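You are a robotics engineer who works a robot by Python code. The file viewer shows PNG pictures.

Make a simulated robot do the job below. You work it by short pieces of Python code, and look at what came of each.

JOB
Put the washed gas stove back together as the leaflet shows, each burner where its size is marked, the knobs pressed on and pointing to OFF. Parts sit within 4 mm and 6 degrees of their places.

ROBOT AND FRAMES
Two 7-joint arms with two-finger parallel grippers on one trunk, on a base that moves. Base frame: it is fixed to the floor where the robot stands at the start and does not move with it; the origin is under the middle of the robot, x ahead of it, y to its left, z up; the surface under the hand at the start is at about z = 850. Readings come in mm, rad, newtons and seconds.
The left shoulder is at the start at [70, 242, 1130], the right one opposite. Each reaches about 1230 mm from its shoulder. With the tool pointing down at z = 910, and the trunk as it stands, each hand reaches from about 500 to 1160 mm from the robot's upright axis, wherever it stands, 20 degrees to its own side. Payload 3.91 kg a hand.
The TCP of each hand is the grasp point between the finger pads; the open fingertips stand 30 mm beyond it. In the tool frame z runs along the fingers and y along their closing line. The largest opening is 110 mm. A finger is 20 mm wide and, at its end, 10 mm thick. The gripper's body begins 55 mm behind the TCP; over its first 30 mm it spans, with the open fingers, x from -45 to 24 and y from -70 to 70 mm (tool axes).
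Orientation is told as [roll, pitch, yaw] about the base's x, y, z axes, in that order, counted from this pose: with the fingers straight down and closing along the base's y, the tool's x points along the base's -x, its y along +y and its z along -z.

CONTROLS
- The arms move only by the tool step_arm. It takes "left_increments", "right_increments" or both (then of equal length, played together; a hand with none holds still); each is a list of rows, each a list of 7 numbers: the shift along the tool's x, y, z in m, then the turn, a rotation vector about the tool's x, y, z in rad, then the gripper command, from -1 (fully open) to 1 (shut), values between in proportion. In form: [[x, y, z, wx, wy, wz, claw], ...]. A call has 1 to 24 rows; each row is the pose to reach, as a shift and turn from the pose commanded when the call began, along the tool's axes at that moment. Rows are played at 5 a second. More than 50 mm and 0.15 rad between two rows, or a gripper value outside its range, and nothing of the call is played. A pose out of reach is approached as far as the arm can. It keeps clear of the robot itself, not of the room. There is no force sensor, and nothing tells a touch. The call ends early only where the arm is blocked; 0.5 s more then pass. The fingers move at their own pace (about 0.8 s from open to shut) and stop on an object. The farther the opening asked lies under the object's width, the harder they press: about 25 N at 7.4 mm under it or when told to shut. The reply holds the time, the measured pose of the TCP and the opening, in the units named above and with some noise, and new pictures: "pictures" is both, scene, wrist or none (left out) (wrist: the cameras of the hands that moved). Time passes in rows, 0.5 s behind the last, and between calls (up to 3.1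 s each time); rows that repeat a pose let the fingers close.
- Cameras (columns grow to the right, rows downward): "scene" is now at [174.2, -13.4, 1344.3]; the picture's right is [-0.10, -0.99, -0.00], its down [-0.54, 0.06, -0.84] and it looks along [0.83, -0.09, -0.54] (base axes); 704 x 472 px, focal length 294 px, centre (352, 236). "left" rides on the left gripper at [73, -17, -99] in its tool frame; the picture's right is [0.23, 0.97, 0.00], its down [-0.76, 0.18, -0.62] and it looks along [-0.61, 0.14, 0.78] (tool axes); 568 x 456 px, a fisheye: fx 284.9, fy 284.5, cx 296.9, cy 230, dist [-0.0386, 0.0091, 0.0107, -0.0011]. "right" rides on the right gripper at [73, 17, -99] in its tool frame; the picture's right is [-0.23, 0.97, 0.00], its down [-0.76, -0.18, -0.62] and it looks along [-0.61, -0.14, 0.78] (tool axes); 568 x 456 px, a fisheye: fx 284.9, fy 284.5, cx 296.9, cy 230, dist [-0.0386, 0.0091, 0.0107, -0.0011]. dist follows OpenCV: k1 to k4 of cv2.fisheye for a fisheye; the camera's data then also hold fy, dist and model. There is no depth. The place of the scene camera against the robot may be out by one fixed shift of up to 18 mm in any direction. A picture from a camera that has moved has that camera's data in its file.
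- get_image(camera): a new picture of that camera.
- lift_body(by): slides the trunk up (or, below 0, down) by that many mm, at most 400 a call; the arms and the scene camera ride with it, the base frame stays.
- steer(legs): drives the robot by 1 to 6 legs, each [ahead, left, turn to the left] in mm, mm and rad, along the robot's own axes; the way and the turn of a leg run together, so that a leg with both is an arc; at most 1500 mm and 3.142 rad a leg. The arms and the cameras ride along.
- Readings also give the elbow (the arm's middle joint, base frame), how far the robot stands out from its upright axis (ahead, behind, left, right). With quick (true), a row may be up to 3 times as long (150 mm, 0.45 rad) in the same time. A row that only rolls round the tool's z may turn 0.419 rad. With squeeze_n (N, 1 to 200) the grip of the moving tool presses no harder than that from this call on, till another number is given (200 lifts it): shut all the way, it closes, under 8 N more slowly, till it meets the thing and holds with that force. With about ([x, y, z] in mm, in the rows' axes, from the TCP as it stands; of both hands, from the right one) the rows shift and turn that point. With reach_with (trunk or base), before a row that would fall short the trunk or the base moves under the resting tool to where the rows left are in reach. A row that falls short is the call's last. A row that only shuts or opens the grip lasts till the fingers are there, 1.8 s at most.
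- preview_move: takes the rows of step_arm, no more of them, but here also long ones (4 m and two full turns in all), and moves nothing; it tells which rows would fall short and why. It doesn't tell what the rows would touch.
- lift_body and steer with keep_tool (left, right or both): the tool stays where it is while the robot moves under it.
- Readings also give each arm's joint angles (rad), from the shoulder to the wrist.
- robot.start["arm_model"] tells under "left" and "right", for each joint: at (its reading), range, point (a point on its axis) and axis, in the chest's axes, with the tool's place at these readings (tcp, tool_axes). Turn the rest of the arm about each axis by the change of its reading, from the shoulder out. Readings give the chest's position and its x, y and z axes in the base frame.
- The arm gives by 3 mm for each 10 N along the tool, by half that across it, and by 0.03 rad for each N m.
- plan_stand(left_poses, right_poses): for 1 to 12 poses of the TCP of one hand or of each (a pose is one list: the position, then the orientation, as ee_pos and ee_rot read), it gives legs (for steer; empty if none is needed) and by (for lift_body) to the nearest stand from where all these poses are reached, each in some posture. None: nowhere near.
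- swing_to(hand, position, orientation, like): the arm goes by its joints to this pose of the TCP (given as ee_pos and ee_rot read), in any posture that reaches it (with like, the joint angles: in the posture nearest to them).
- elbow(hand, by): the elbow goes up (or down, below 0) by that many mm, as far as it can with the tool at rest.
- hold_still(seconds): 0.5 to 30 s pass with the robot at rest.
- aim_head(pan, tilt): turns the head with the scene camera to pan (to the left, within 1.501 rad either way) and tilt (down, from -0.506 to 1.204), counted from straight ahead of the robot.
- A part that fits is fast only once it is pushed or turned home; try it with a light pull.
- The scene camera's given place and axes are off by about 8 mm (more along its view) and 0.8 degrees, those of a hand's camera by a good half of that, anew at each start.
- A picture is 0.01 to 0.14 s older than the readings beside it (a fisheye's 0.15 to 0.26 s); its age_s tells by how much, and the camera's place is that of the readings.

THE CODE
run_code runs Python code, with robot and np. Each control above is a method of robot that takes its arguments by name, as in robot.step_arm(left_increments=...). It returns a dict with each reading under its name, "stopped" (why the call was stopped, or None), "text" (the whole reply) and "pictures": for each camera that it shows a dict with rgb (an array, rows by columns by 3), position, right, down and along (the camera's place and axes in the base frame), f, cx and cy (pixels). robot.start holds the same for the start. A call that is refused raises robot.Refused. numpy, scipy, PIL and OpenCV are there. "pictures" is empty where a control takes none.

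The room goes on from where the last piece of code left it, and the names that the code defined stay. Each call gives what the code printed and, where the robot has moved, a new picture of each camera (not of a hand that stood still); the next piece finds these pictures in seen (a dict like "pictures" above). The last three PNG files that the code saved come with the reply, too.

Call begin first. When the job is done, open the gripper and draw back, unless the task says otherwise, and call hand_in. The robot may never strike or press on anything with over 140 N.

Request:
begin()

```text
The code runs in /workdir/runs/start0.
t: 0.0
left_ee_pos: [623.5, 151.9, 1209.3]
left_ee_rot: [0.001, 0.002, 0.001]
left_finger_gap: 110.2
left_joint angles: [1.653, 0.744, -1.096, 2.028, -1.267, 2.011, -1.775]
left_elbow: [487.3, 583.0, 1183.4]
right_ee_pos: [686.8, -407.2, 1167.4]
right_ee_rot: [0.002, -0.001, 0.001]
right_finger_gap: 110.0
right_joint angles: [-0.424, 2.255, 0.513, 1.892, 2.152, -1.37, 0.581]
right_elbow: [243.8, -649.4, 1441.7]
trunk travel left (down, up): [-575.0, 365.0]
robot x, y, heading: [1.4, -2.1, -0.007]
stands out: [747.0, 270.0, 676.0, 752.0]
chest position: [9.5, -0.7, 1128.9]
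chest axes: [[1.0, 0.0, -0.0084], [0.0, 1.0, 0.0012], [0.0084, -0.0012, 1.0]]
head pan, tilt: [-0.105, 0.565]
at 0 s; pictures: scene, right, left
```

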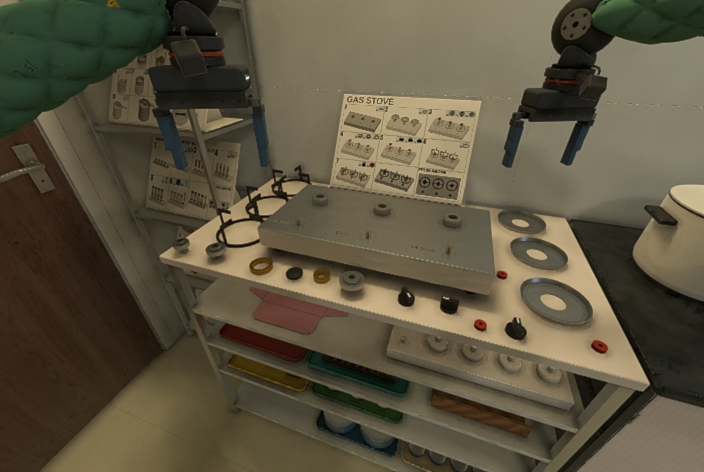

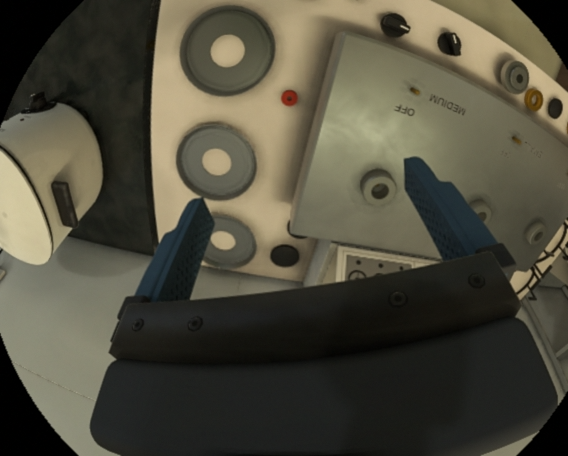

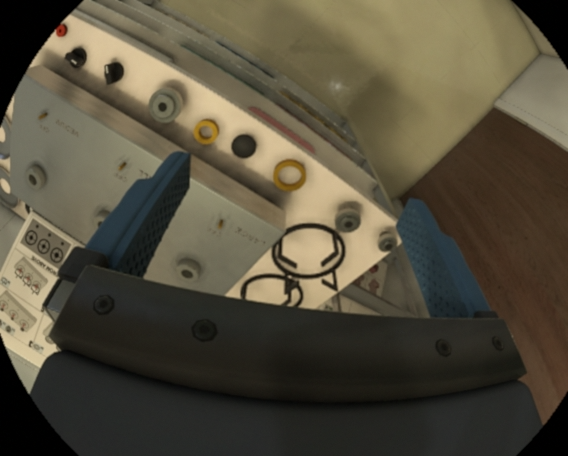

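```python
import numpy as np, cv2
from PIL import Image
print(robot.start.keys())
for k,v in robot.start.items():
    if k not in('pictures','text'): print(k, v)
P=robot.start['pictures']
for c in P:
    print(c,{k:(v if k!='rgb' else v.shape) for k,v in P[c].items()})
im=P['scene']['rgb']
Image.fromarray(im[80:215,320:490]).resize((1360,1080),Image.LANCZOS).save('a.png')
Image.fromarray(im[150:400,150:660]).resize((1530,750),Image.LANCZOS).save('b.png')
```

```text
dict_keys(['stopped', 'text', 't', 'left_ee_pos', 'left_ee_rot', 'left_finger_gap', 'left_joint angles', 'left_elbow', 'right_ee_pos', 'right_ee_rot', 'right_finger_gap', 'right_joint angles', 'right_elbow', 'trunk travel left (down, up)', 'robot x, y, heading', 'stands out', 'chest position', 'chest axes', 'head pan, tilt', 'pictures', 'arm_model'])
stopped None
t 0.0
left_ee_pos [623.5, 151.9, 1209.3]
left_ee_rot [0.001, 0.002, 0.001]
left_finger_gap 110.2
left_joint angles [1.653, 0.744, -1.096, 2.028, -1.267, 2.011, -1.775]
left_elbow [487.3, 583.0, 1183.4]
right_ee_pos [686.8, -407.2, 1167.4]
right_ee_rot [0.002, -0.001, 0.001]
right_finger_gap 110.0
right_joint angles [-0.424, 2.255, 0.513, 1.892, 2.152, -1.37, 0.581]
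right_elbow [243.8, -649.4, 1441.7]
trunk travel left (down, up) [-575.0, 365.0]
robot x, y, heading [1.4, -2.1, -0.007]
stands out [747.0, 270.0, 676.0, 752.0]
chest position [9.5, -0.7, 1128.9]
chest axes [[1.0, 0.0, -0.0084], [0.0, 1.0, 0.0012], [0.0084, -0.0012, 1.0]]
head pan, tilt [-0.105, 0.565]
arm_model {'left': {'at': [1.65352, 0.74351, -1.09554, 2.02807, -1.26641, 2.01044, -1.7743], 'range': [[-1.15192, 2.96706], [-0.40143, 2.56563], [-2.56563, 2.56563], [0.03491, 2.51327], [-2.86234, 2.86234], [-2.00713, 2.00713], [-3.00197, 3.00197]], 'point': [[60.5, 157.2, 1.1], [60.5, 243.8, 1.0], [179.4, 353.6, 11.7], [477.6, 585.6, 55.8], [539.4, 456.0, 135.0], [599.4, 155.4, 280.8], [600.3, 155.3, 225.8]], 'axis': [[0.0, -1.0, 0.0012], [-0.0911, 0.0012, 0.9958], [-0.733, -0.677, -0.0662], [0.3894, -0.3378, -0.8569], [-0.1768, 0.8856, -0.4295], [0.9791, 0.2029, 0.0153], [-0.0158, 0.0011, 0.9999]], 'slides': [False, False, False, False, False, False, False], 'tcp': [602.4, 155.2, 90.8], 'tool_axes': [[-0.9999, -0.0008, -0.0158], [-0.0008, 1.0, -0.0011], [0.0158, -0.0011, -0.9999]]}, 'right': {'at': [-0.42429, 2.25462, 0.51278, 1.89176, 2.15251, -1.36991, 0.58137], 'range': [[-1.15192, 2.96706], [-0.40143, 2.56563], [-2.56563, 2.56563], [0.03491, 2.51327], [-2.86234, 2.86234], [-2.00713, 2.00713], [-3.00197, 3.00197]], 'point': [[60.5, -154.6, 1.4], [60.5, -241.2, 1.5], [101.9, -366.8, 95.5], [233.7, -648.5, 314.4], [385.1, -586.1, 304.9], [664.0, -403.3, 241.5], [664.9, -403.4, 186.5]], 'axis': [[0.0, -1.0, 0.0012], [-0.9148, 0.0005, 0.4039], [0.2552, -0.7745, 0.5789], [-0.1759, 0.5515, 0.8154], [0.8216, 0.5385, -0.1869], [0.5497, -0.8353, 0.0097], [0.016, -0.001, -0.9999]], 'slides': [False, False, False, False, False, False, False], 'tcp': [667.1, -403.5, 51.5], 'tool_axes':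 [[-0.9999, -0.0007, -0.016], [-0.0007, 1.0, -0.0011], [0.016, -0.001, -0.9999]]}}
scene {'position': array([ 174.2,  -13.4, 1344.3]), 'right': array([-1.040e-01, -9.946e-01, -3.000e-04]), 'down': array([-0.5405,  0.0568, -0.8394]), 'along': array([ 0.8349, -0.0872, -0.5434]), 'f': 294.2, 'cx': 352.0, 'cy': 236.0, 'age_s': 0.042, 'rgb': (472, 704, 3)}
right {'position': array([ 613.4, -389. , 1266.3]), 'right': array([0.2268, 0.9739, 0.0015]), 'down': array([ 0.7618, -0.1783,  0.6228]), 'along': array([ 0.6068, -0.1402, -0.7824]), 'f': 284.9, 'cx': 296.9, 'cy': 230.0, 'fy': 284.5, 'dist': array([-0.0386,  0.0091,  0.0107, -0.0011]), 'model': 'fisheye', 'age_s': 0.21, 'rgb': (456, 568, 3)}
left {'position': array([ 549.7,  135.4, 1309.6]), 'right': array([-0.2274,  0.9738,  0.0016]), 'down': array([0.7621, 0.1769, 0.6227]), 'along': array([ 0.6062,  0.1429, -0.7824]), 'f': 284.9, 'cx': 296.9, 'cy': 230.0, 'fy': 284.5, 'dist': array([-0.0386,  0.0091,  0.0107, -0.0011]), 'model': 'fisheye', 'age_s': 0.239, 'rgb': (456, 568, 3)}
at 0 s; pictures: a.png, b.png
```

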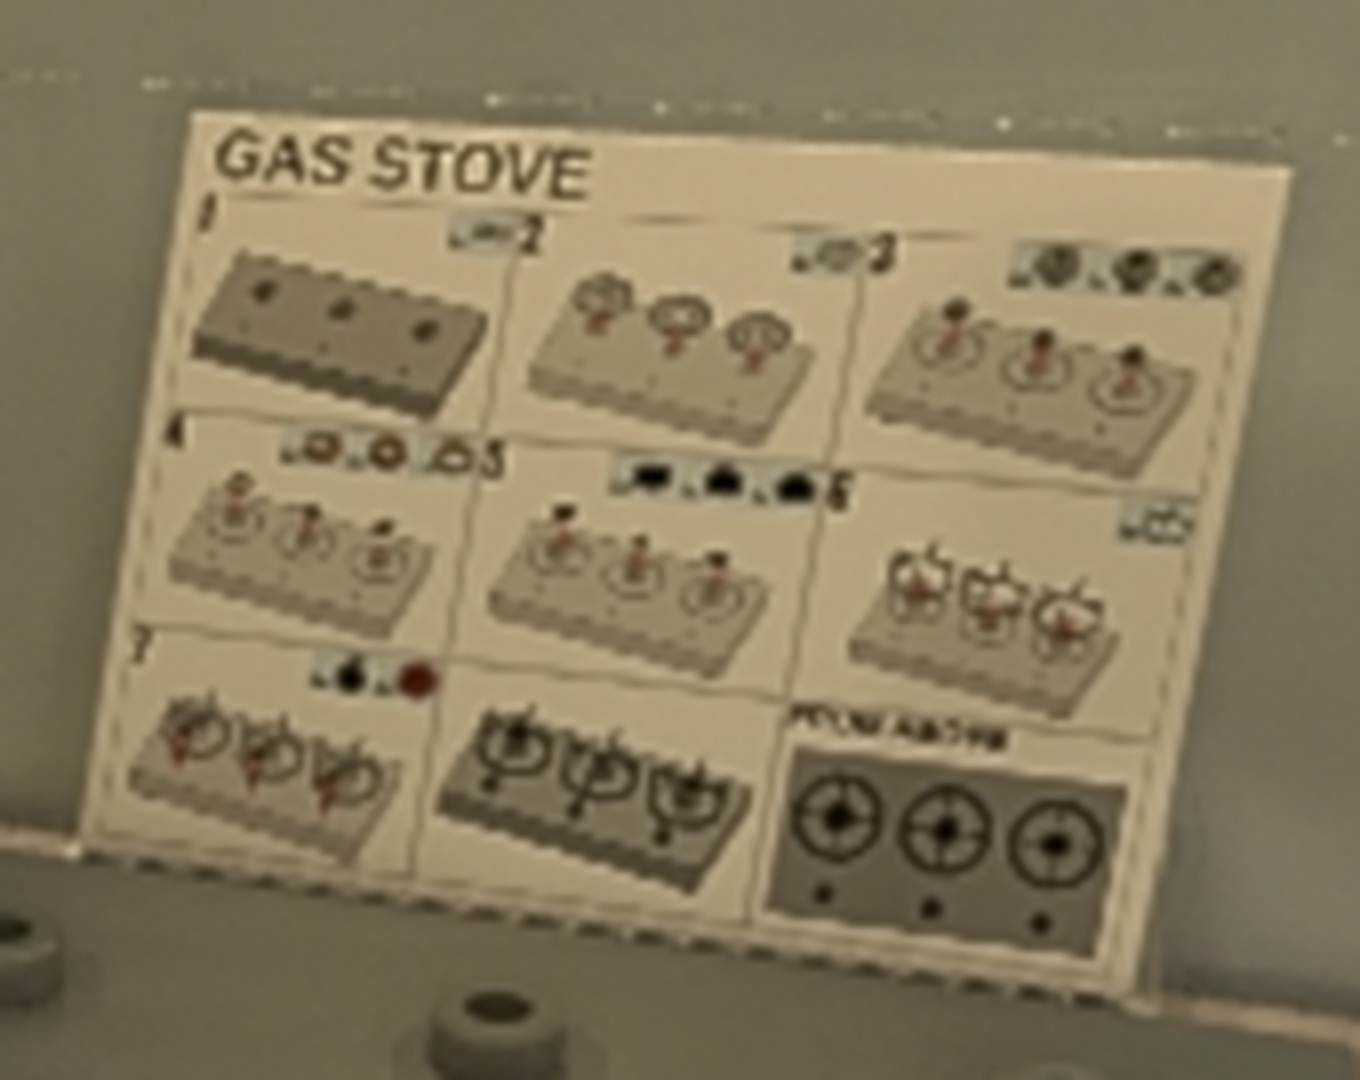

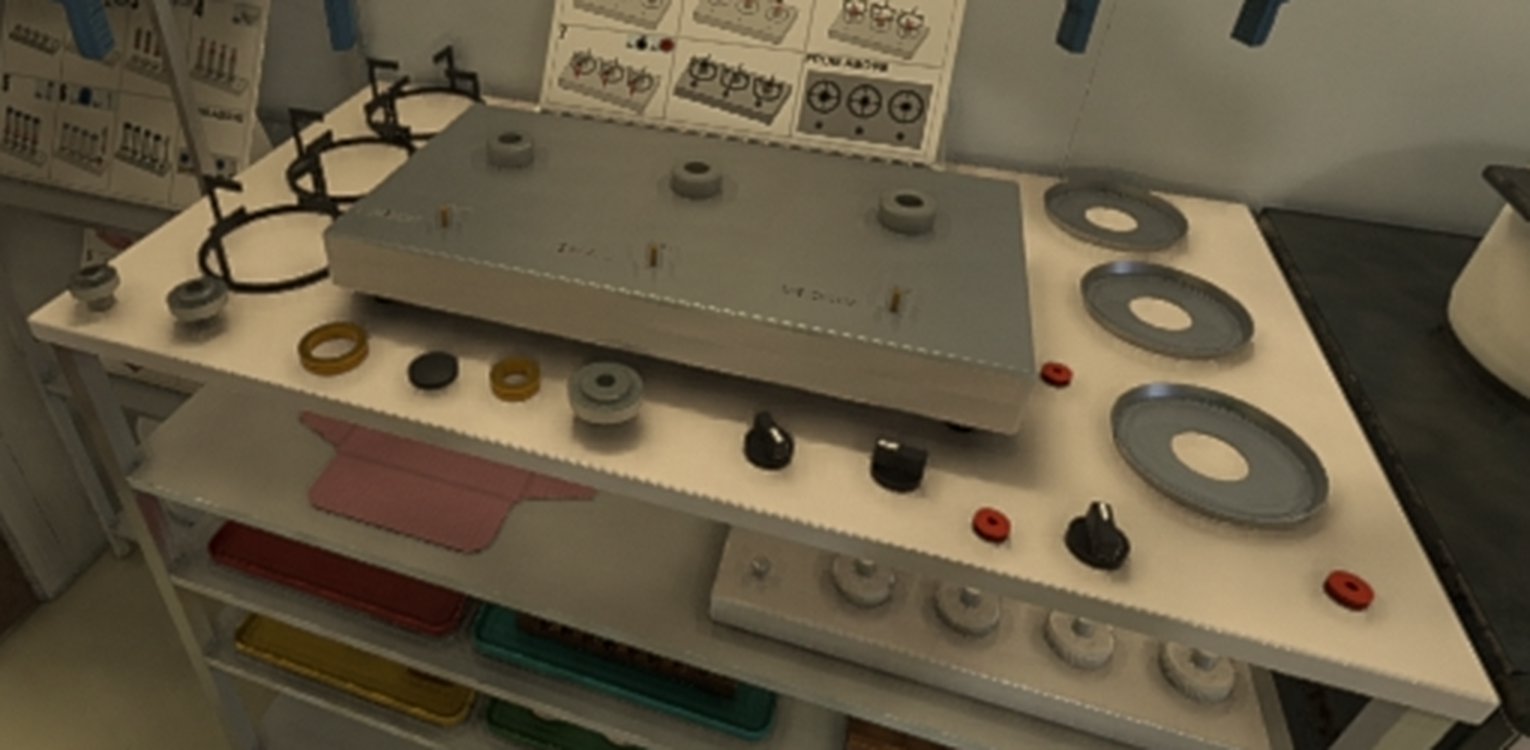

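```python
lib = r'''
import numpy as np, cv2, time, pickle
from PIL import Image
from scipy.spatial.transform import Rotation as Rot
np.set_printoptions(precision=2,suppress=True,linewidth=160)
R0=np.diag([-1.,1,-1])
def rpy2R(r): return Rot.from_euler('xyz',r).as_matrix()@R0
def R2rpy(R): return Rot.from_matrix(R@R0.T).as_euler('xyz')
def Rz(d): return Rot.from_euler('z',d,degrees=True).as_matrix()
def Ry(d): return Rot.from_euler('y',d,degrees=True).as_matrix()
def Rx(d): return Rot.from_euler('x',d,degrees=True).as_matrix()
def ori(yaw=0,pitch=0,roll=0): return Rz(yaw)@Ry(pitch)@Rx(roll)@R0
def camR(p):
    M=np.stack([p['right'],p['down'],p['along']],1).astype(float)
    u,s,vt=np.linalg.svd(M); return u@vt
def rays_c(p,uv):
    uv=np.atleast_2d(np.array(uv,float))
    x=(uv[:,0]-p['cx'])/p['f']; y=(uv[:,1]-p['cy'])/p.get('fy',p['f'])
    if p.get('model')=='fisheye':
        td=np.hypot(x,y)+1e-12; k=p['dist']; t=td.copy()
        for _ in range(10):
            t2=t*t
            t=t-(t*(1+k[0]*t2+k[1]*t2**2+k[2]*t2**3+k[3]*t2**4)-td)/(1+3*k[0]*t2+5*k[1]*t2**2+7*k[2]*t2**3+9*k[3]*t2**4)
        d=np.stack([np.sin(t)*x/td,np.sin(t)*y/td,np.cos(t)],1)
    else:
        d=np.stack([x,y,np.ones_like(x)],1); d/=np.linalg.norm(d,axis=1,keepdims=True)
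    return d
def rays(p,uv): return rays_c(p,uv)@camR(p).T
def bp(p,uv,z):
    d=rays(p,uv); o=np.array(p['position'],float)
    r=o+d*((z-o[2])/d[:,2])[:,None]
    return r[0] if np.ndim(uv)==1 else r
def proj_c(p,c):
    if p.get('model')=='fisheye':
        r=np.hypot(c[:,0],c[:,1])+1e-12; t=np.arctan2(r,c[:,2]); k=p['dist']; t2=t*t
        td=t*(1+k[0]*t2+k[1]*t2**2+k[2]*t2**3+k[3]*t2**4)
        return np.stack([p['f']*td*c[:,0]/r+p['cx'],p['fy']*td*c[:,1]/r+p['cy']],1)
    return np.stack([p['f']*c[:,0]/c[:,2]+p['cx'],p['f']*c[:,1]/c[:,2]+p['cy']],1)
def proj(p,X):
    X=np.array(X,float); c=(np.atleast_2d(X)-p['position'])@camR(p)
    r=proj_c(p,c)
    return r[0] if X.ndim==1 else r
def tri(obs):
    A=np.zeros((3,3));b=np.zeros(3)
    for p,uv in obs:
        d=rays(p,uv)[0]; M=np.eye(3)-np.outer(d,d); A+=M; b+=M@p['position']
    X=np.linalg.solve(A,b)
    return X,[np.round(proj(p,X)-uv,1) for p,uv in obs]
def warp(p,O,ex,ey,w,h,s,interp=cv2.INTER_CUBIC):
    # picture of plane: centre O, right ex, down ey, w x h mm, s px/mm
    W,H=int(w*s),int(h*s)
    a,b=np.meshgrid((np.arange(W)-W/2)/s,(np.arange(H)-H/2)/s)
    X=np.array(O,float)+a[...,None]*np.array(ex)+b[...,None]*np.array(ey)
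    uv=proj(p,X.reshape(-1,3)).reshape(H,W,2).astype(np.float32)
    return cv2.remap(np.ascontiguousarray(p['rgb']),uv[...,0],uv[...,1],interp)
def top(p,c,w,h,s,grid=None):
    # plan view, up=+x, right=-y
    im=warp(p,c,[0,-1,0],[-1,0,0],w,h,s)
    if grid:
        H,W=im.shape[:2]
        for x in np.arange(np.ceil((c[0]-h/2)/grid)*grid,c[0]+h/2,grid):
            r=int(round(H/2-(x-c[0])*s)); cv2.line(im,(0,r),(8,r),(0,255,255),1); cv2.putText(im,'%d'%x,(10,r+4),0,0.4,(0,255,255),1)
            for y in np.arange(np.ceil((c[1]-w/2)/grid)*grid,c[1]+w/2,grid):
                q=int(round(W/2-(y-c[1])*s)); cv2.circle(im,(q,r),1,(0,255,255),-1)
        for y in np.arange(np.ceil((c[1]-w/2)/grid)*grid,c[1]+w/2,grid):
            q=int(round(W/2-(y-c[1])*s)); cv2.line(im,(q,0),(q,8),(0,255,255),1); cv2.putText(im,'%d'%y,(q-14,20),0,0.4,(0,255,255),1)
    return im
def gam(im,g=0.7): return (255*(im/255.)**g).astype(np.uint8)
def save(im,n='a.png'): Image.fromarray(im).save(n)
def crop(p,u,v,w,h,s,g=1.0,tick=10):
    u0,v0=int(u-w/2),int(v-h/2)
    a,b=np.meshgrid(u0+np.arange(int(w*s))/s,v0+np.arange(int(h*s))/s)
    im=cv2.remap(np.ascontiguousarray(p['rgb']),a.astype(np.float32),b.astype(np.float32),cv2.INTER_CUBIC)
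    im=gam(im,g)
    if tick:
        for x in range(int(np.ceil(u0/tick)*tick),int(u0+w),tick):
            q=int((x-u0)*s); cv2.line(im,(q,0),(q,6),(0,255,255),1); cv2.putText(im,str(x),(q-12,18),0,0.38,(0,255,255),1)
        for y in range(int(np.ceil(v0/tick)*tick),int(v0+h),tick):
            q=int((y-v0)*s); cv2.line(im,(0,q),(6,q),(0,255,255),1); cv2.putText(im,str(y),(8,q+4),0,0.38,(0,255,255),1)
    return im
'''
open('lib.py','w').write(lib); exec(lib)
p=robot.start['pictures']['scene']
for n,uv in dict(FL=(160,257),FR=(649,385),BR=(566,218),BL=(272,180),tray1=(553,301),tray2=(537,254),tray3=(520,223),red1=(599,347),red2=(480,325),red3=(502,275),k1=(516,331),k2=(449,307),k3=(406,300),bl=(352,286),c1=(321,277),cap=(294,274),c2=(261,266),b2=(215,256),b3=(182,250),leafL=(330,186),leafR=(462,204)).items():
    print(n,bp(p,uv,850))
pr=robot.start['pictures']['right']; pl=robot.start['pictures']['left']
print(tri([(p,(453,216)),(pr,(380,191)),(pl,(33,176))]))
print(tri([(p,(320,196)),(pr,(538,235)),(pl,(186,273))]))
print(tri([(p,(502,275)),(pr,(289,98))]))
print(tri([(p,(294,273)),(pr,(556,108)),(pl,(243,146))]))
save(top(p,[750,-100,850],1300,700,1,50))
```

```text
FL [882.42 450.4  850.  ]
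FR [ 406.92 -555.43  850.  ]
BR [ 969.71 -830.79  850.  ]
BL [1419.1   208.85  850.  ]
tray1 [ 611.08 -524.65  850.  ]
tray2 [ 785.99 -602.5   850.  ]
tray3 [ 954.28 -655.15  850.  ]
red1 [ 486.52 -530.87  850.  ]
red2 [ 562.28 -324.98  850.  ]
red3 [ 710.27 -456.26  850.  ]
k1 [ 539.69 -391.55  850.  ]
k2 [ 618.17 -279.31  850.  ]
k3 [ 649.52 -188.6   850.  ]
bl [709.52 -69.25 850.  ]
c1 [750.94   5.72 850.  ]
cap [769.95  74.75 850.  ]
c2 [812.33 164.42 850.  ]
b2 [871.22 299.32 850.  ]
b3 [910.95 402.09 850.  ]
leafL [1326.85  -41.08  850.  ]
leafR [1108.46 -521.86  850.  ]
(array([ 803.51, -330.67,  971.66]), [array([-3.6,  2.3]), array([-2.3, -0.8]), array([-4.,  2.])])
(array([971.06,   7.03, 964.39]), [array([-2.9,  2.6]), array([0.4, 2.1]), array([-4.7,  0.5])])
(array([ 683.14, -423.01,  880.93]), [array([-3.6, -1.6]), array([-5.4, -2.9])])
(array([744.51,  79.31, 868.8 ]), [array([-3.3,  1.9]), array([-0.1, -1.2]), array([-5.6,  3. ])])
at 0 s; pictures: a.png
```

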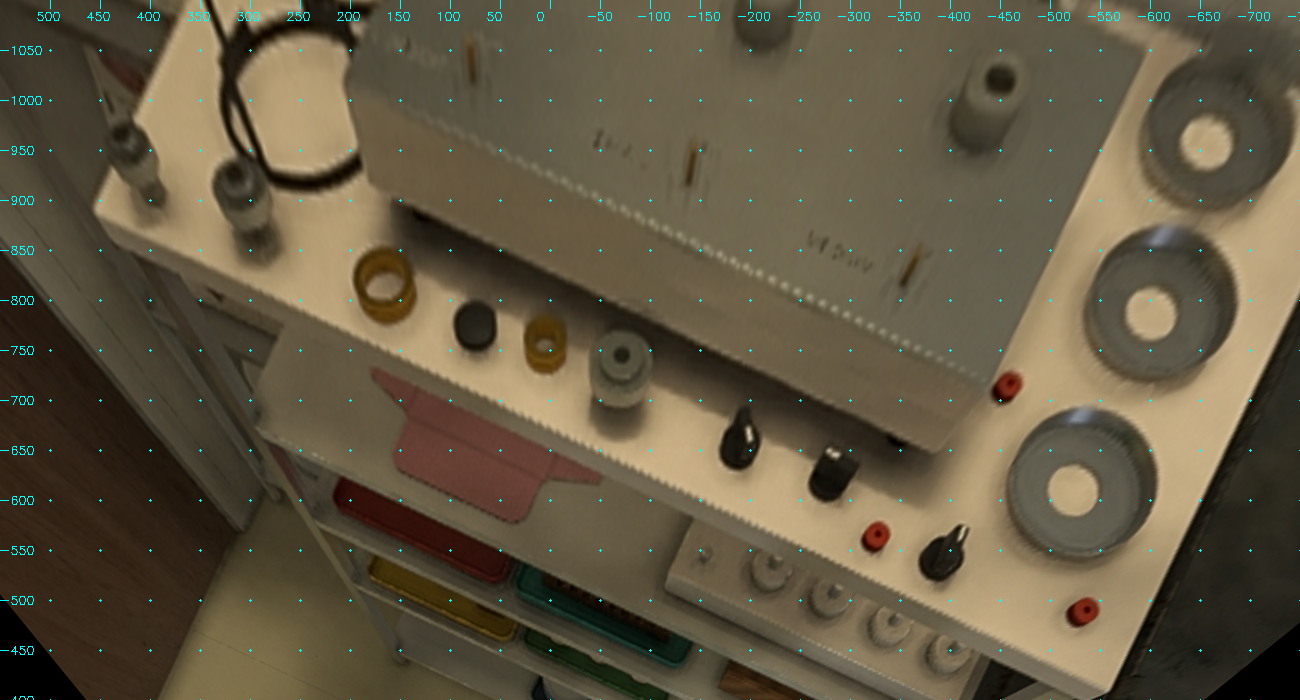

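```python
ims=[]
for pan,tilt in [(1.0,0.55),(-1.1,0.55),(0.3,1.15),(-0.3,0.0)]:
    r=robot.aim_head(pan=pan,tilt=tilt); ims.append(r['pictures']['scene']['rgb'])
save(gam(np.vstack([np.hstack(ims[:2]),np.hstack(ims[2:])]),0.75))
r=robot.aim_head(pan=-0.2,tilt=0.55)
print(r['text'])
```

```text
t: 9.2
left_ee_pos: [624.0, 151.8, 1209.0]
left_ee_rot: [0.001, 0.002, 0.001]
left_finger_gap: 110.2
left_joint angles: [1.653, 0.744, -1.096, 2.026, -1.267, 2.011, -1.775]
left_elbow: [487.3, 583.0, 1183.4]
right_ee_pos: [686.6, -407.0, 1167.5]
right_ee_rot: [0.002, 0.0, 0.001]
right_finger_gap: 110.0
right_joint angles: [-0.424, 2.255, 0.513, 1.892, 2.154, -1.37, 0.581]
right_elbow: [243.8, -649.4, 1441.7]
trunk travel left (down, up): [-575.0, 365.0]
robot x, y, heading: [1.4, -2.1, -0.007]
stands out: [747.0, 270.0, 675.0, 752.0]
chest position: [9.5, -0.7, 1128.9]
chest axes: [[1.0, 0.0, -0.0084], [0.0, 1.0, 0.0012], [0.0084, -0.0012, 1.0]]
head pan, tilt: [-0.202, 0.548]
at 9 s; pictures: scene, a.png
```

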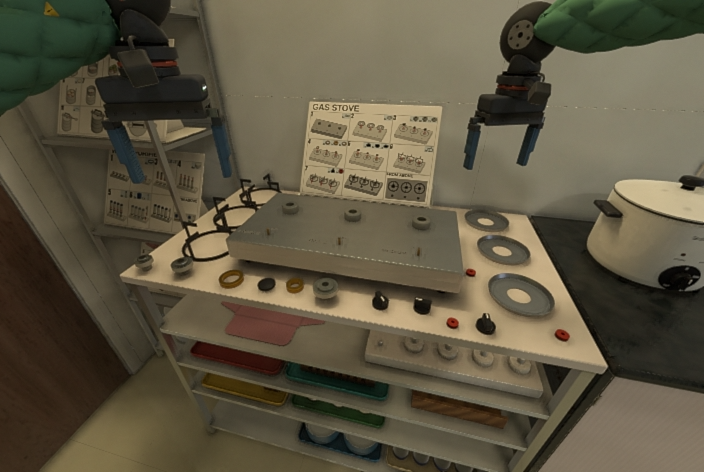

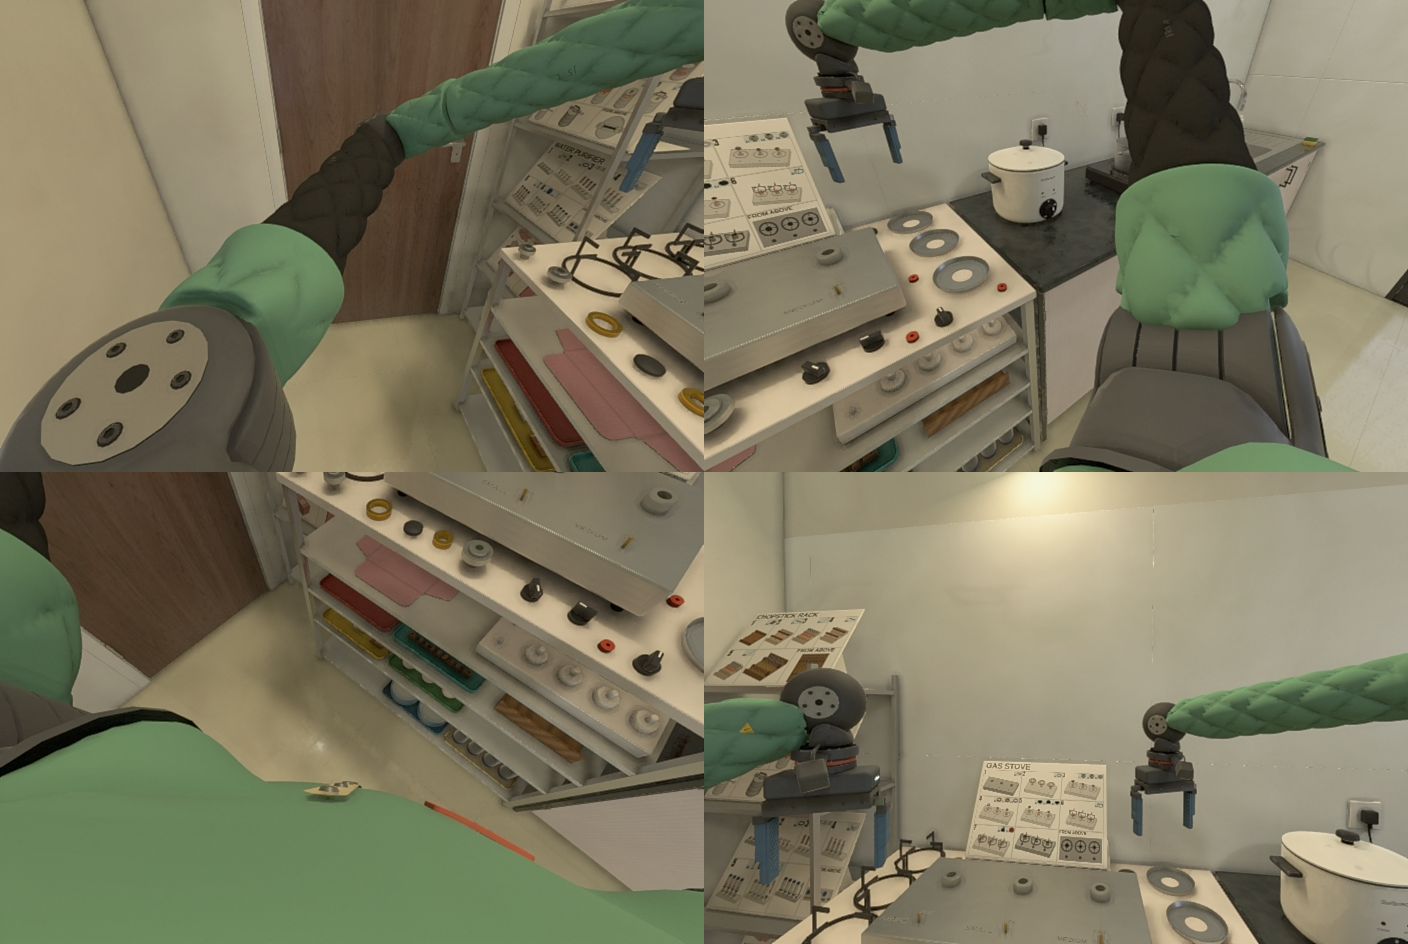

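```python
r=robot.steer(legs=[[0,0,-0.434],[70,225,0]])
print(r['text'])
```

```text
t: 12.3
left_ee_pos: [786.1, 48.4, 1209.4]
left_ee_rot: [0.006, 0.0, -0.435]
left_finger_gap: 110.2
left_joint angles: [1.655, 0.742, -1.096, 2.03, -1.265, 2.011, -1.773]
left_elbow: [851.8, 500.2, 1183.8]
right_ee_pos: [607.1, -483.9, 1167.7]
right_ee_rot: [0.005, 0.0, -0.435]
right_finger_gap: 110.0
right_joint angles: [-0.422, 2.251, 0.511, 1.894, 2.154, -1.372, 0.581]
right_elbow: [106.8, -517.8, 1440.3]
trunk travel left (down, up): [-575.0, 365.0]
robot x, y, heading: [158.6, 179.9, -0.435]
stands out: [746.0, 270.0, 672.0, 757.0]
chest position: [163.9, 168.6, 1129.6]
chest axes: [[0.907, -0.4212, -0.0079], [0.4212, 0.907, 0.0035], [0.0057, -0.0065, 1.0]]
head pan, tilt: [-0.202, 0.548]
at 12 s; pictures: scene, right, left
```

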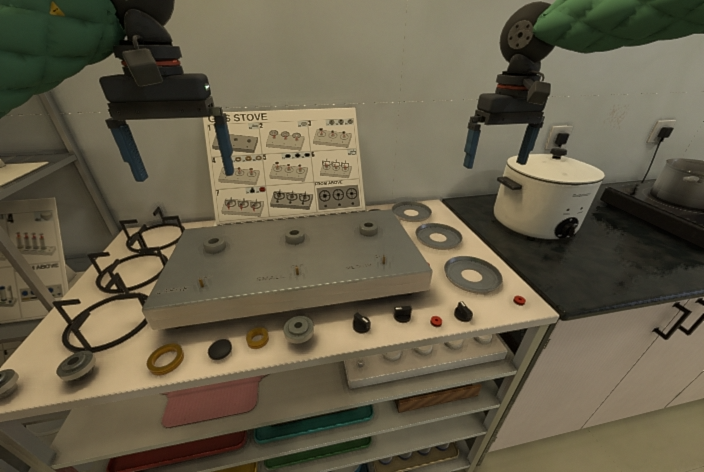

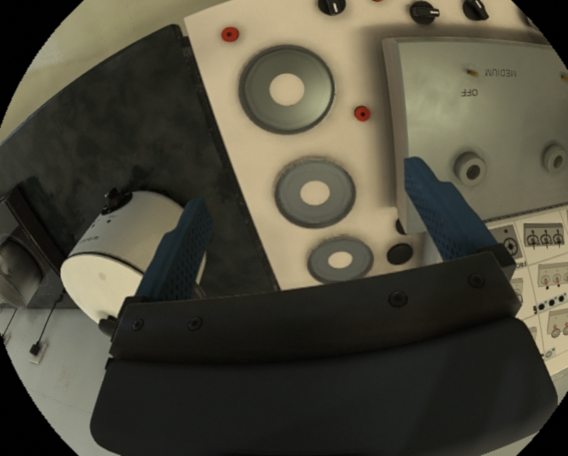

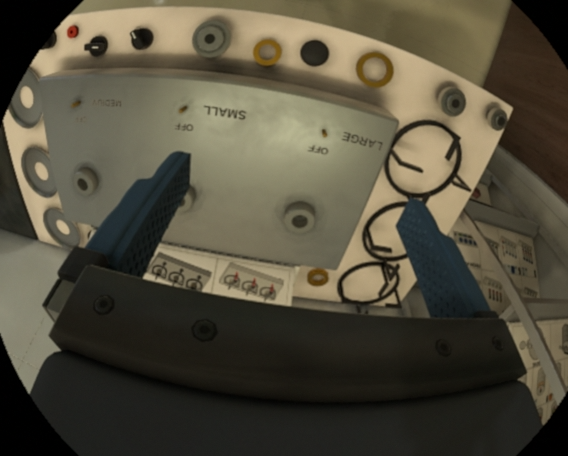

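```python
lib2 = r'''
ANG=-25.0
TR=Rz(-ANG)   # base -> table frame
def cvt(p):
    q=dict(p)
    for k in('position','right','down','along'): q[k]=TR@np.array(p[k],float)
    return q
if 'S' not in globals():
    S={h:dict(grip=-1.0) for h in('left','right')}; LOG=[]; last={}
def upd(r,sync=False):
    last['r']=r
    for h in('left','right'):
        if h+'_ee_pos' in r:
            S[h]['p']=TR@np.array(r[h+'_ee_pos'],float); S[h]['R']=TR@rpy2R(r[h+'_ee_rot']); S[h]['gap']=r[h+'_finger_gap']
            S[h]['q']=np.array(r[h+'_joint angles']); S[h]['elb']=TR@np.array(r[h+'_elbow'],float)
            if sync is True or sync==h or 'cp' not in S[h]: S[h]['cp']=S[h]['p'].copy(); S[h]['cR']=S[h]['R'].copy()
    if r.get('stopped'): print('STOPPED:',r['stopped'])
    return r
def ypr(R): return np.degrees(Rot.from_matrix(R@R0.T).as_euler('xyz'))[::-1]
def st(h):
    s=S[h]; print(h,'p',s['p'].round(1),'ypr',ypr(s['R']).round(1),'gap',s['gap'],'p-cmd',(s['p']-s['cp']).round(1),'rot-cmd',np.degrees(Rot.from_matrix(s['R']@s['cR'].T).as_rotvec()).round(1),'q',s['q'],'elb',s['elb'].round(0),'t',last['r'].get('t'))
def g4(gap): return float(np.clip(1-2*gap/110.,-1,1))
def mkrows(h,poses):
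    p0,Rc=S[h]['cp'],S[h]['cR']
    return [list(Rc.T@(np.array(p,float)-p0)/1000)+list(Rot.from_matrix(Rc.T@R).as_rotvec())+[g] for p,R,g in poses]
def play(h,poses,**kw):
    for i in range(0,len(poses),24):
        ch=poses[i:i+24]
        r=robot.step_arm(**{h+'_increments':[[float(x) for x in row] for row in mkrows(h,ch)]},**kw)
        S[h]['cp'],S[h]['cR'],S[h]['grip']=np.array(ch[-1][0],float),ch[-1][1],ch[-1][2]
        upd(r)
        if r.get('stopped'):
            upd({**r,'stopped':None},sync=h); print(r['text'][:300]); raise RuntimeError('stopped')
    return r
def path(p0,Ra,p1,Rb,g,v=40,w=0.13,ease=True):
    rv=Rot.from_matrix(Rb@Ra.T).as_rotvec()
    n=max(1,int(np.ceil(max(np.linalg.norm(p1-p0)/v,np.linalg.norm(rv)/w))))
    ts=[(i+1)/n for i in range(n)]
    if ease and n>=2: ts=[0.4/n]+ts[:-1]+[1-0.4/n,1]
    return [(p0+(p1-p0)*t,Rot.from_rotvec(rv*t).as_matrix()@Ra,g) for t in ts]
def go(h,p=None,R=None,gap=None,v=40,w=0.13,hold=0,**kw):
    s=S[h]; p=s['cp'] if p is None else np.array(p,float); R=s['cR'] if R is None else R
    g=s['grip'] if gap is None else g4(gap)
    ps=path(s['cp'],s['cR'],p,R,g,v,w)
    return play(h,ps+[ps[-1]]*hold,**kw)
def rel(h,d,dR=None,**kw): return go(h,S[h]['cp']+np.array(d,float),S[h]['cR'] if dR is None else dR@S[h]['cR'],**kw)
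def sync(h): S[h]['cp']=S[h]['p'].copy(); S[h]['cR']=S[h]['R'].copy()
def grip(h,gap,n=None,hold=0):
    kw={} if n is None else dict(squeeze_n=n)
    return go(h,gap=gap,hold=hold,**kw)
def prev(h,poses):
    r=robot.preview_move(**{h+'_increments':[[float(x) for x in row] for row in mkrows(h,[(p,R,S[h]['grip']) for p,R in poses])]})
    print(r['text']); return r
def pic(c,settle=0):
    if settle: upd(robot.hold_still(seconds=settle))
    r=robot.get_image(camera=c)
    if 'left_ee_pos' in r: upd(r)
    q=cvt(r['pictures'][c]); q['cam']=c
    if c!='scene': q['tp']=S[c]['p'].copy(); q['tR']=S[c]['R'].copy(); q['gap']=S[c]['gap']
    LOG.append(q); q['id']=len(LOG)-1
    return q
CAMP={'left':np.array([73.,-17,-99]),'right':np.array([73.,17,-99])}
CAMA={'left':np.array([-0.61,0.14,0.78]),'right':np.array([-0.61,-0.14,0.78])}
def tcp_for_cam(h,c,R): return np.array(c,float)-R@CAMP[h]
'''
open('lib2.py','w').write(lib2); exec(lib2)
upd(r,True); st('left'); st('right')
r=robot.get_image(camera='right'); print(r.keys(), r['text'])
r=upd(robot.aim_head(pan=0,tilt=0.62))
ps=pic('scene'); print(ps['position'])
p0=cvt(robot.start['pictures']['scene'])
for n,uv in dict(FL=(160,257),FR=(649,385),BR=(566,218),BL=(272,180),leafL=(330,186),leafR=(462,204)).items(): print(n,bp(p0,uv,850))
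s1=cvt(seen['scene'])
for n,a,b in [('TL',(344,94),(208,107)),('TR',(481,101),(356,108)),('b1',(320,196),(213,241)),('b2',(382,206),(294,234)),('b3',(453,216),(370,227))]:
    print(n,tri([(p0,a),(s1,b)]))
save(top(ps,[900,228,850],1300,750,1,50))
```

```text
left p [ 692.   376.1 1209.4] ypr [0.1 0.  0.3] gap 110.2 p-cmd [0. 0. 0.] rot-cmd [0. 0. 0.] q [ 1.66  0.74 -1.1   2.03 -1.26  2.01 -1.77] elb [ 561.  813. 1184.] t 12.3
right p [ 754.7 -182.  1167.7] ypr [0.1 0.  0.3] gap 110.0 p-cmd [0. 0. 0.] rot-cmd [0. 0. 0.] q [-0.42  2.25  0.51  1.89  2.15 -1.37  0.58] elb [ 316. -424. 1440.] t 12.3
dict_keys(['stopped', 'text', 'taken', 'pictures']) taken
[ 241.73  224.6  1338.2 ]
FL [609.4  781.13 850.  ]
FR [ 603.53 -331.42  850.  ]
BR [1229.96 -343.13  850.  ]
BL [1197.88  789.02  850.  ]
leafL [1219.9   523.52  850.  ]
leafR [1225.15   -4.51  850.  ]
TL (array([ 999.57,  372.82, 1238.54]), [array([ 0.1, -2.5]), array([0.6, 3. ])])
TR (array([1099.37,   14.03, 1217.5 ]), [array([-0. ,  0.1]), array([ 0. , -0.1])])
b1 (array([857.55, 397.85, 983.66]), [array([-0.1,  0.2]), array([ 0.1, -0.3])])
b2 (array([854.09, 215.72, 982.92]), [array([-0.3,  0.5]), array([ 0.1, -0.7])])
b3 (array([834.15,  34.8 , 993.98]), [array([-0.6,  1.2]), array([ 0.3, -1.3])])
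at 13 s; pictures: scene, a.png
```

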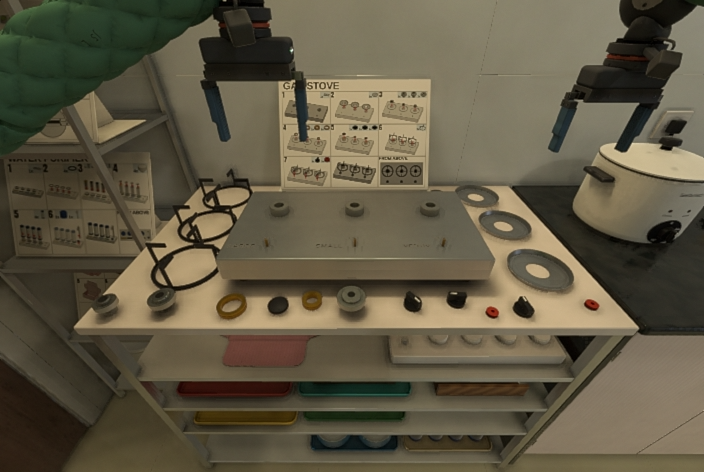

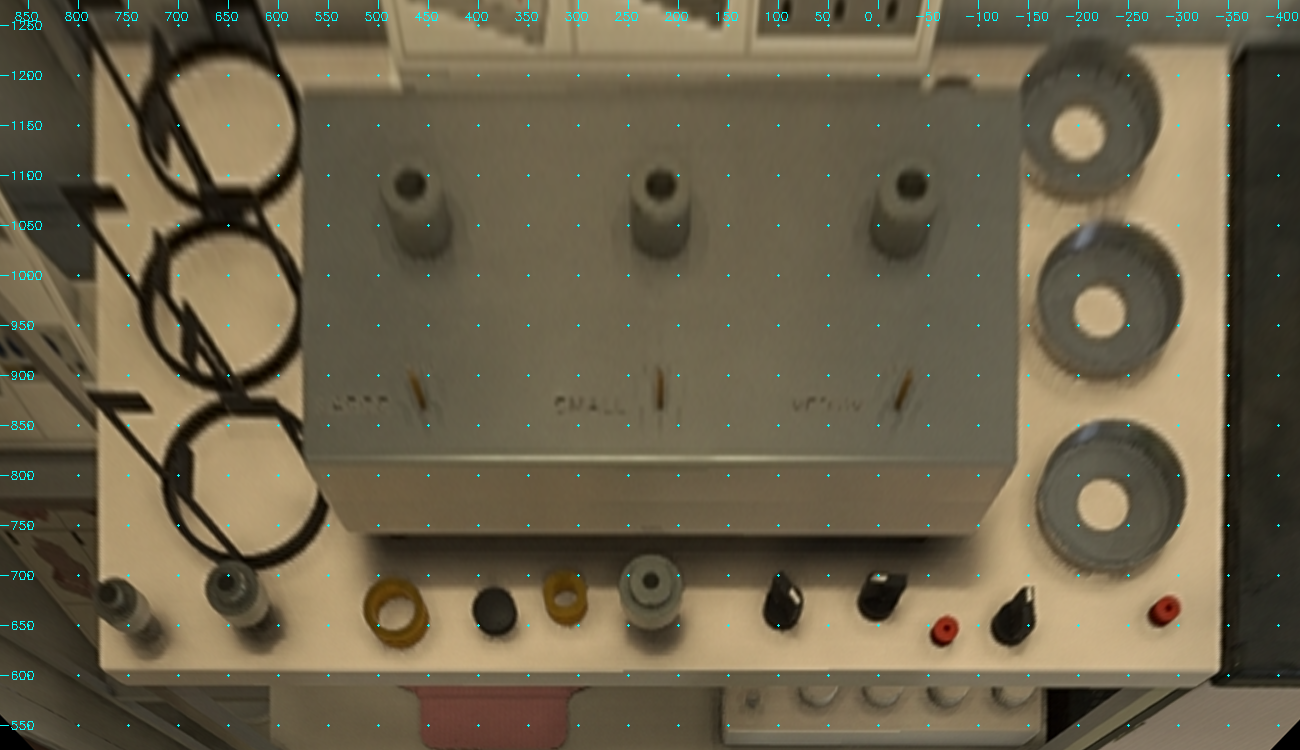

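```python
prev('left',[([800,330,1200],ori(0,-30)),([900,300,1180],ori(0,-60))])
go('left',[900,300,1180],ori(0,-60)); st('left')
a=pic('left',0.5)
```

```text
every row is in reach
left p [ 899.8  303.6 1181.4] ypr [  0.  -59.6   0.1] gap 110.2 p-cmd [-0.2  3.6  1.4] rot-cmd [0.  0.4 0.1] q [ 1.75  0.68 -1.47  2.   -2.38  1.44 -1.8 ] elb [ 574.  781. 1207.] t 16.7
at 17 s; pictures: scene, left
```

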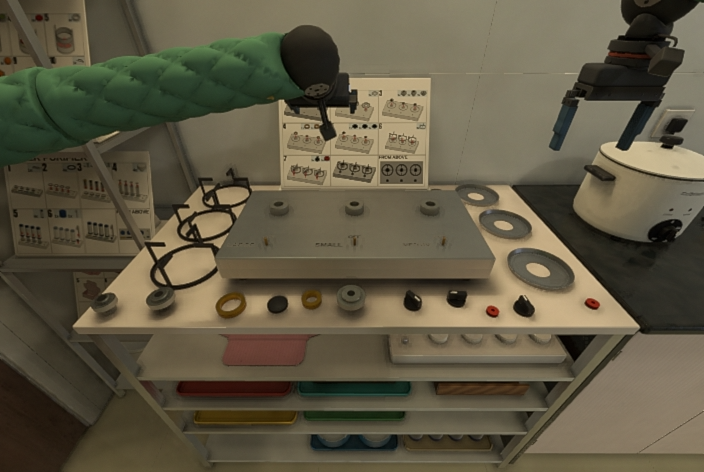

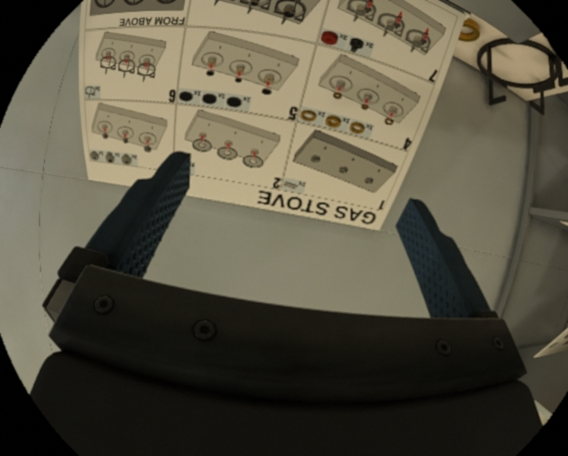

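```python
st('left')
print(tri([(ps,(279,80)),(a,(382,229))]),tri([(ps,(431,79)),(a,(88,180))]))
go('left',[960,300,1160],ori(0,-38)); st('left')
b=pic('left',0.5)
```

```text
left p [ 900.   303.5 1181.4] ypr [  0.  -59.6   0.1] gap 110.2 p-cmd [-0.   3.5  1.4] rot-cmd [0.  0.4 0.1] q [ 1.74  0.68 -1.47  2.   -2.38  1.44 -1.8 ] elb [ 574.  781. 1207.] t 17.2
(array([1099.36,  426.2 , 1203.23]), [array([-3.8,  5.7]), array([-11.4,   7.9])]) (array([1178.16,   -1.01, 1204.54]), [array([0.3, 1.1]), array([0.6, 1.8])])
left p [ 958.2  304.6 1161. ] ypr [  0.1 -37.9  -0. ] gap 110.2 p-cmd [-1.8  4.6  1. ] rot-cmd [-0.   0.1  0.1] q [ 1.74  0.59 -1.44  1.72 -2.    1.49 -2.02] elb [ 602.  740. 1210.] t 18.7
at 19 s; pictures: scene, left
```

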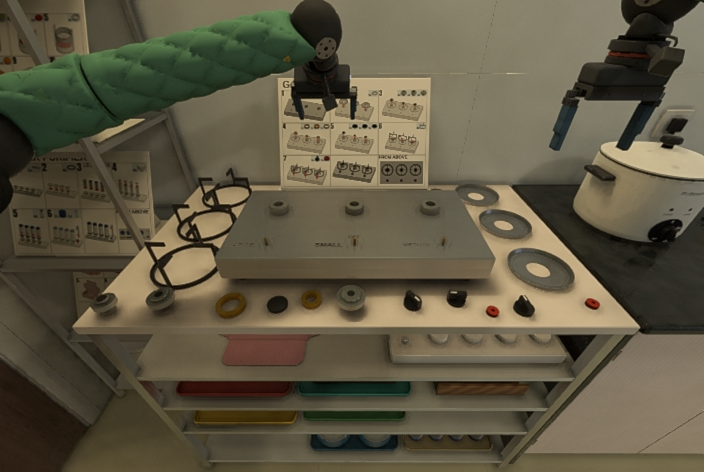

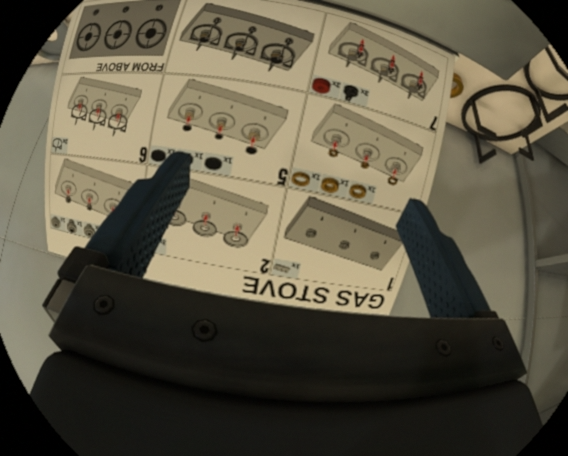

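```python
print(tri([(ps,(284,94)),(a,(381,206)),(b,(391,283))]))
print(tri([(ps,(286,159)),(a,(433,77)),(b,(434,123))]))
print(tri([(ps,(327,159)),(a,(330,38)),(b,(321,86))]))
print(tri([(ps,(417,175)),(b,(89,37))]))
print(tri([(ps,(382,127)),(a,(172,96)),(b,(143,155))]))
save(warp(b,[1140,225,1050],[0,-1,0],np.array([-0.2,0,-0.98]),500,380,2.8))
```

```text
(array([1059.3 ,  406.3 , 1174.41]), [array([-2.6,  6.8]), array([-7.8,  8.2]), array([-3.5,  5.3])])
(array([ 976.  ,  400.27, 1050.88]), [array([-1.7,  0.1]), array([-7.2,  4.9]), array([ 1.8, -7.8])])
(array([ 985.48,  305.27, 1044.25]), [array([-5.6,  1.2]), array([-12.5,   6.4]), array([-7.3, -8.6])])
(array([1026.71,   42.89,  975.58]), [array([-1.9,  2.5]), array([-5.6,  5.4])])
(array([1124.63,  140.68, 1076.12]), [array([-1.6,  4.8]), array([-3.4,  3.1]), array([-1.8,  7.6])])
at 19 s; pictures: a.png
```

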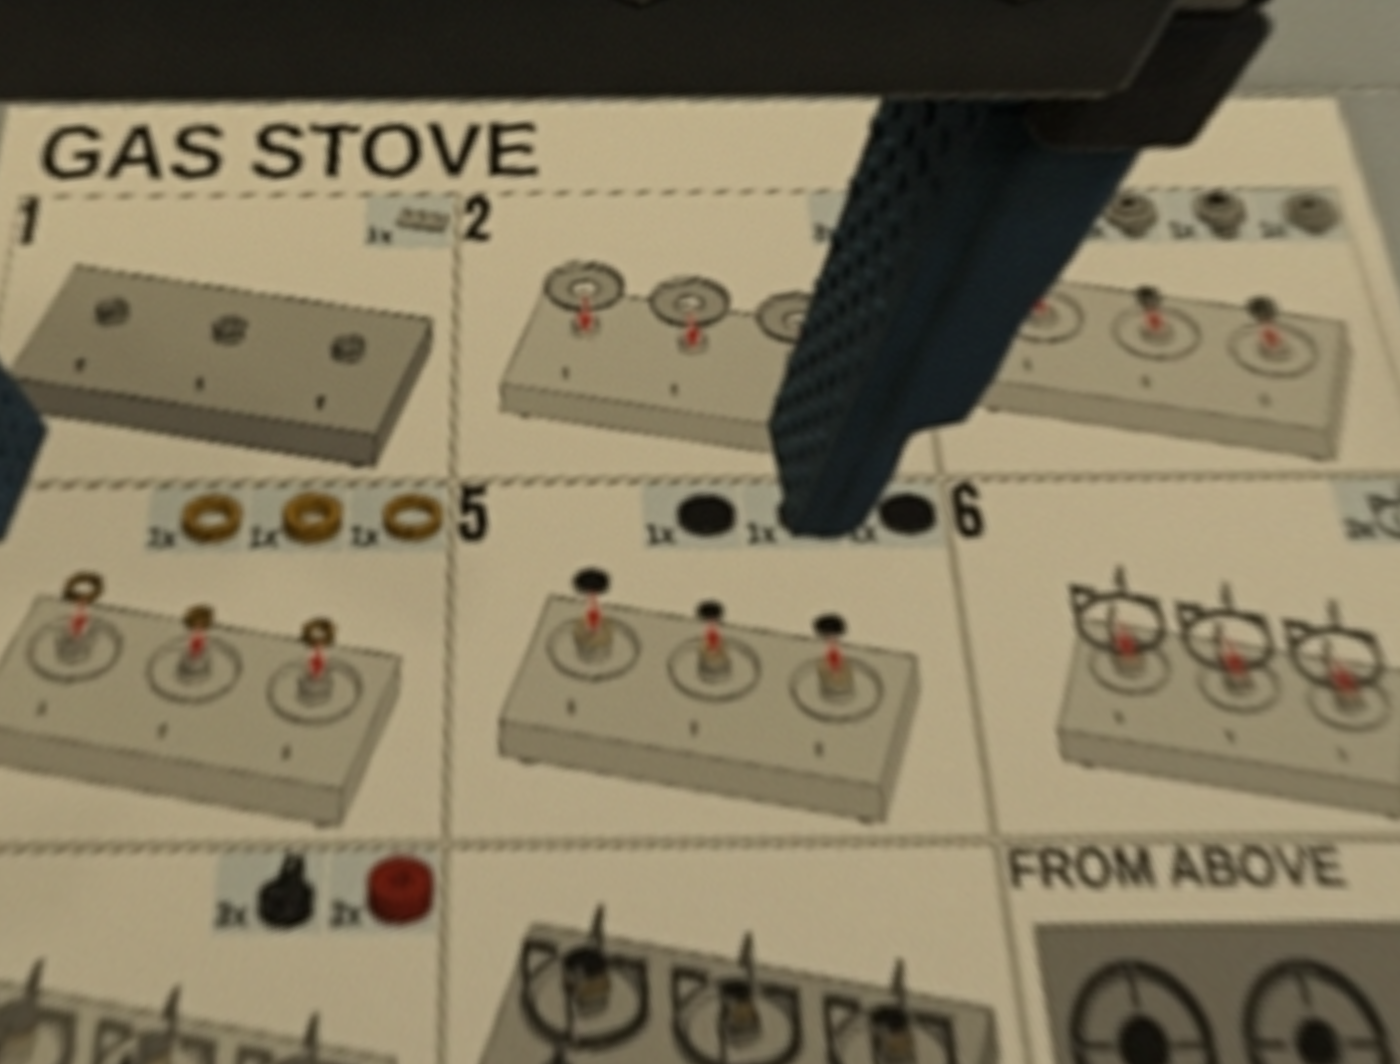

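```python
CL=[a,b]
poses=[([940,400,1100],ori(0,-30)),([900,480,1110],ori(-35,-25)),([880,480,1130],ori(-20,0)),([900,300,1100],ori(25,-20)),([930,180,1100],ori(10,-30)),([880,230,1130],ori(0,0)),([800,330,1130],ori(-40,-5,10)),([800,330,1130],ori(40,-10,-10))]
prev('left',poses)
for p_,R_ in poses:
    go('left',p_,R_); CL.append(pic('left',0.5)); st('left')
def sheet(L,n=3,g=0.8):
    ims=[gam(q['rgb'],g).copy() for q in L]
    for im,q in zip(ims,L): cv2.putText(im,str(q['id']),(5,450),0,0.7,(255,255,0),2)
    while len(ims)%n: ims.append(np.zeros_like(ims[0]))
    return np.vstack([np.hstack(ims[i:i+n]) for i in range(0,len(ims),n)])
save(sheet(CL[2:]))
```

```text
every row is in reach
left p [ 939.3  404.6 1098.8] ypr [  0.2 -30.   -0.3] gap 110.2 p-cmd [-0.7  4.6 -1.2] rot-cmd [-0.2  0.   0.1] q [ 1.68  0.75 -1.44  1.78 -1.9   1.48 -2.11] elb [ 556.  811. 1173.] t 21.0
left p [ 898.5  483.3 1109.4] ypr [-34.8 -25.2  -0. ] gap 110.2 p-cmd [-1.5  3.3 -0.6] rot-cmd [-0.1 -0.1  0.2] q [ 1.65  0.93 -1.37  1.8  -1.58  1.4  -2.87] elb [ 489.  880. 1160.] t 24.0
left p [ 879.3  484.4 1130. ] ypr [-19.9   0.2  -0.1] gap 110.2 p-cmd [-0.7  4.4  0. ] rot-cmd [-0.   0.2  0.1] q [ 1.75  0.81 -1.44  1.66 -1.42  1.81 -2.61] elb [ 532.  834. 1201.] t 26.7
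left p [ 899.1  302.4 1101.1] ypr [ 24.8 -19.8   0. ] gap 110.2 p-cmd [-0.9  2.4  1.1] rot-cmd [-0.1  0.2 -0.2] q [ 1.78  0.56 -1.54  1.72 -1.73  1.69 -1.57] elb [ 607.  724. 1224.] t 29.5
left p [ 928.   183.7 1101.6] ypr [ 10.2 -29.9  -0.3] gap 110.2 p-cmd [-2.   3.7  1.6] rot-cmd [-0.3  0.  -0. ] q [ 1.78  0.38 -1.56  1.65 -1.89  1.56 -1.71] elb [ 643.  638. 1229.] t 31.6
left p [ 878.5  233.6 1131.7] ypr [-0.  -0.1 -0.1] gap 110.2 p-cmd [-1.5  3.6  1.7] rot-cmd [-0.1 -0.1 -0. ] q [ 1.75  0.44 -1.44  1.57 -1.41  1.77 -1.99] elb [ 634.  671. 1221.] t 33.7
left p [ 799.7  335.5 1130.8] ypr [-40.   -5.1   9.9] gap 110.2 p-cmd [-0.3  5.5  0.8] rot-cmd [-0.1 -0.  -0. ] q [ 1.78  0.67 -1.43  1.91 -1.53  1.78 -2.61] elb [ 574.  778. 1217.] t 36.2
left p [ 799.4  335.7 1131.1] ypr [ 40.   -9.8 -10.2] gap 110.2 p-cmd [-0.6  5.7  1.1] rot-cmd [-0.3  0.  -0.1] q [ 1.74  0.72 -1.4   1.95 -1.57  1.67 -1.22] elb [ 565.  795. 1210.] t 39.8
at 40 s; pictures: scene, left, a.png
```

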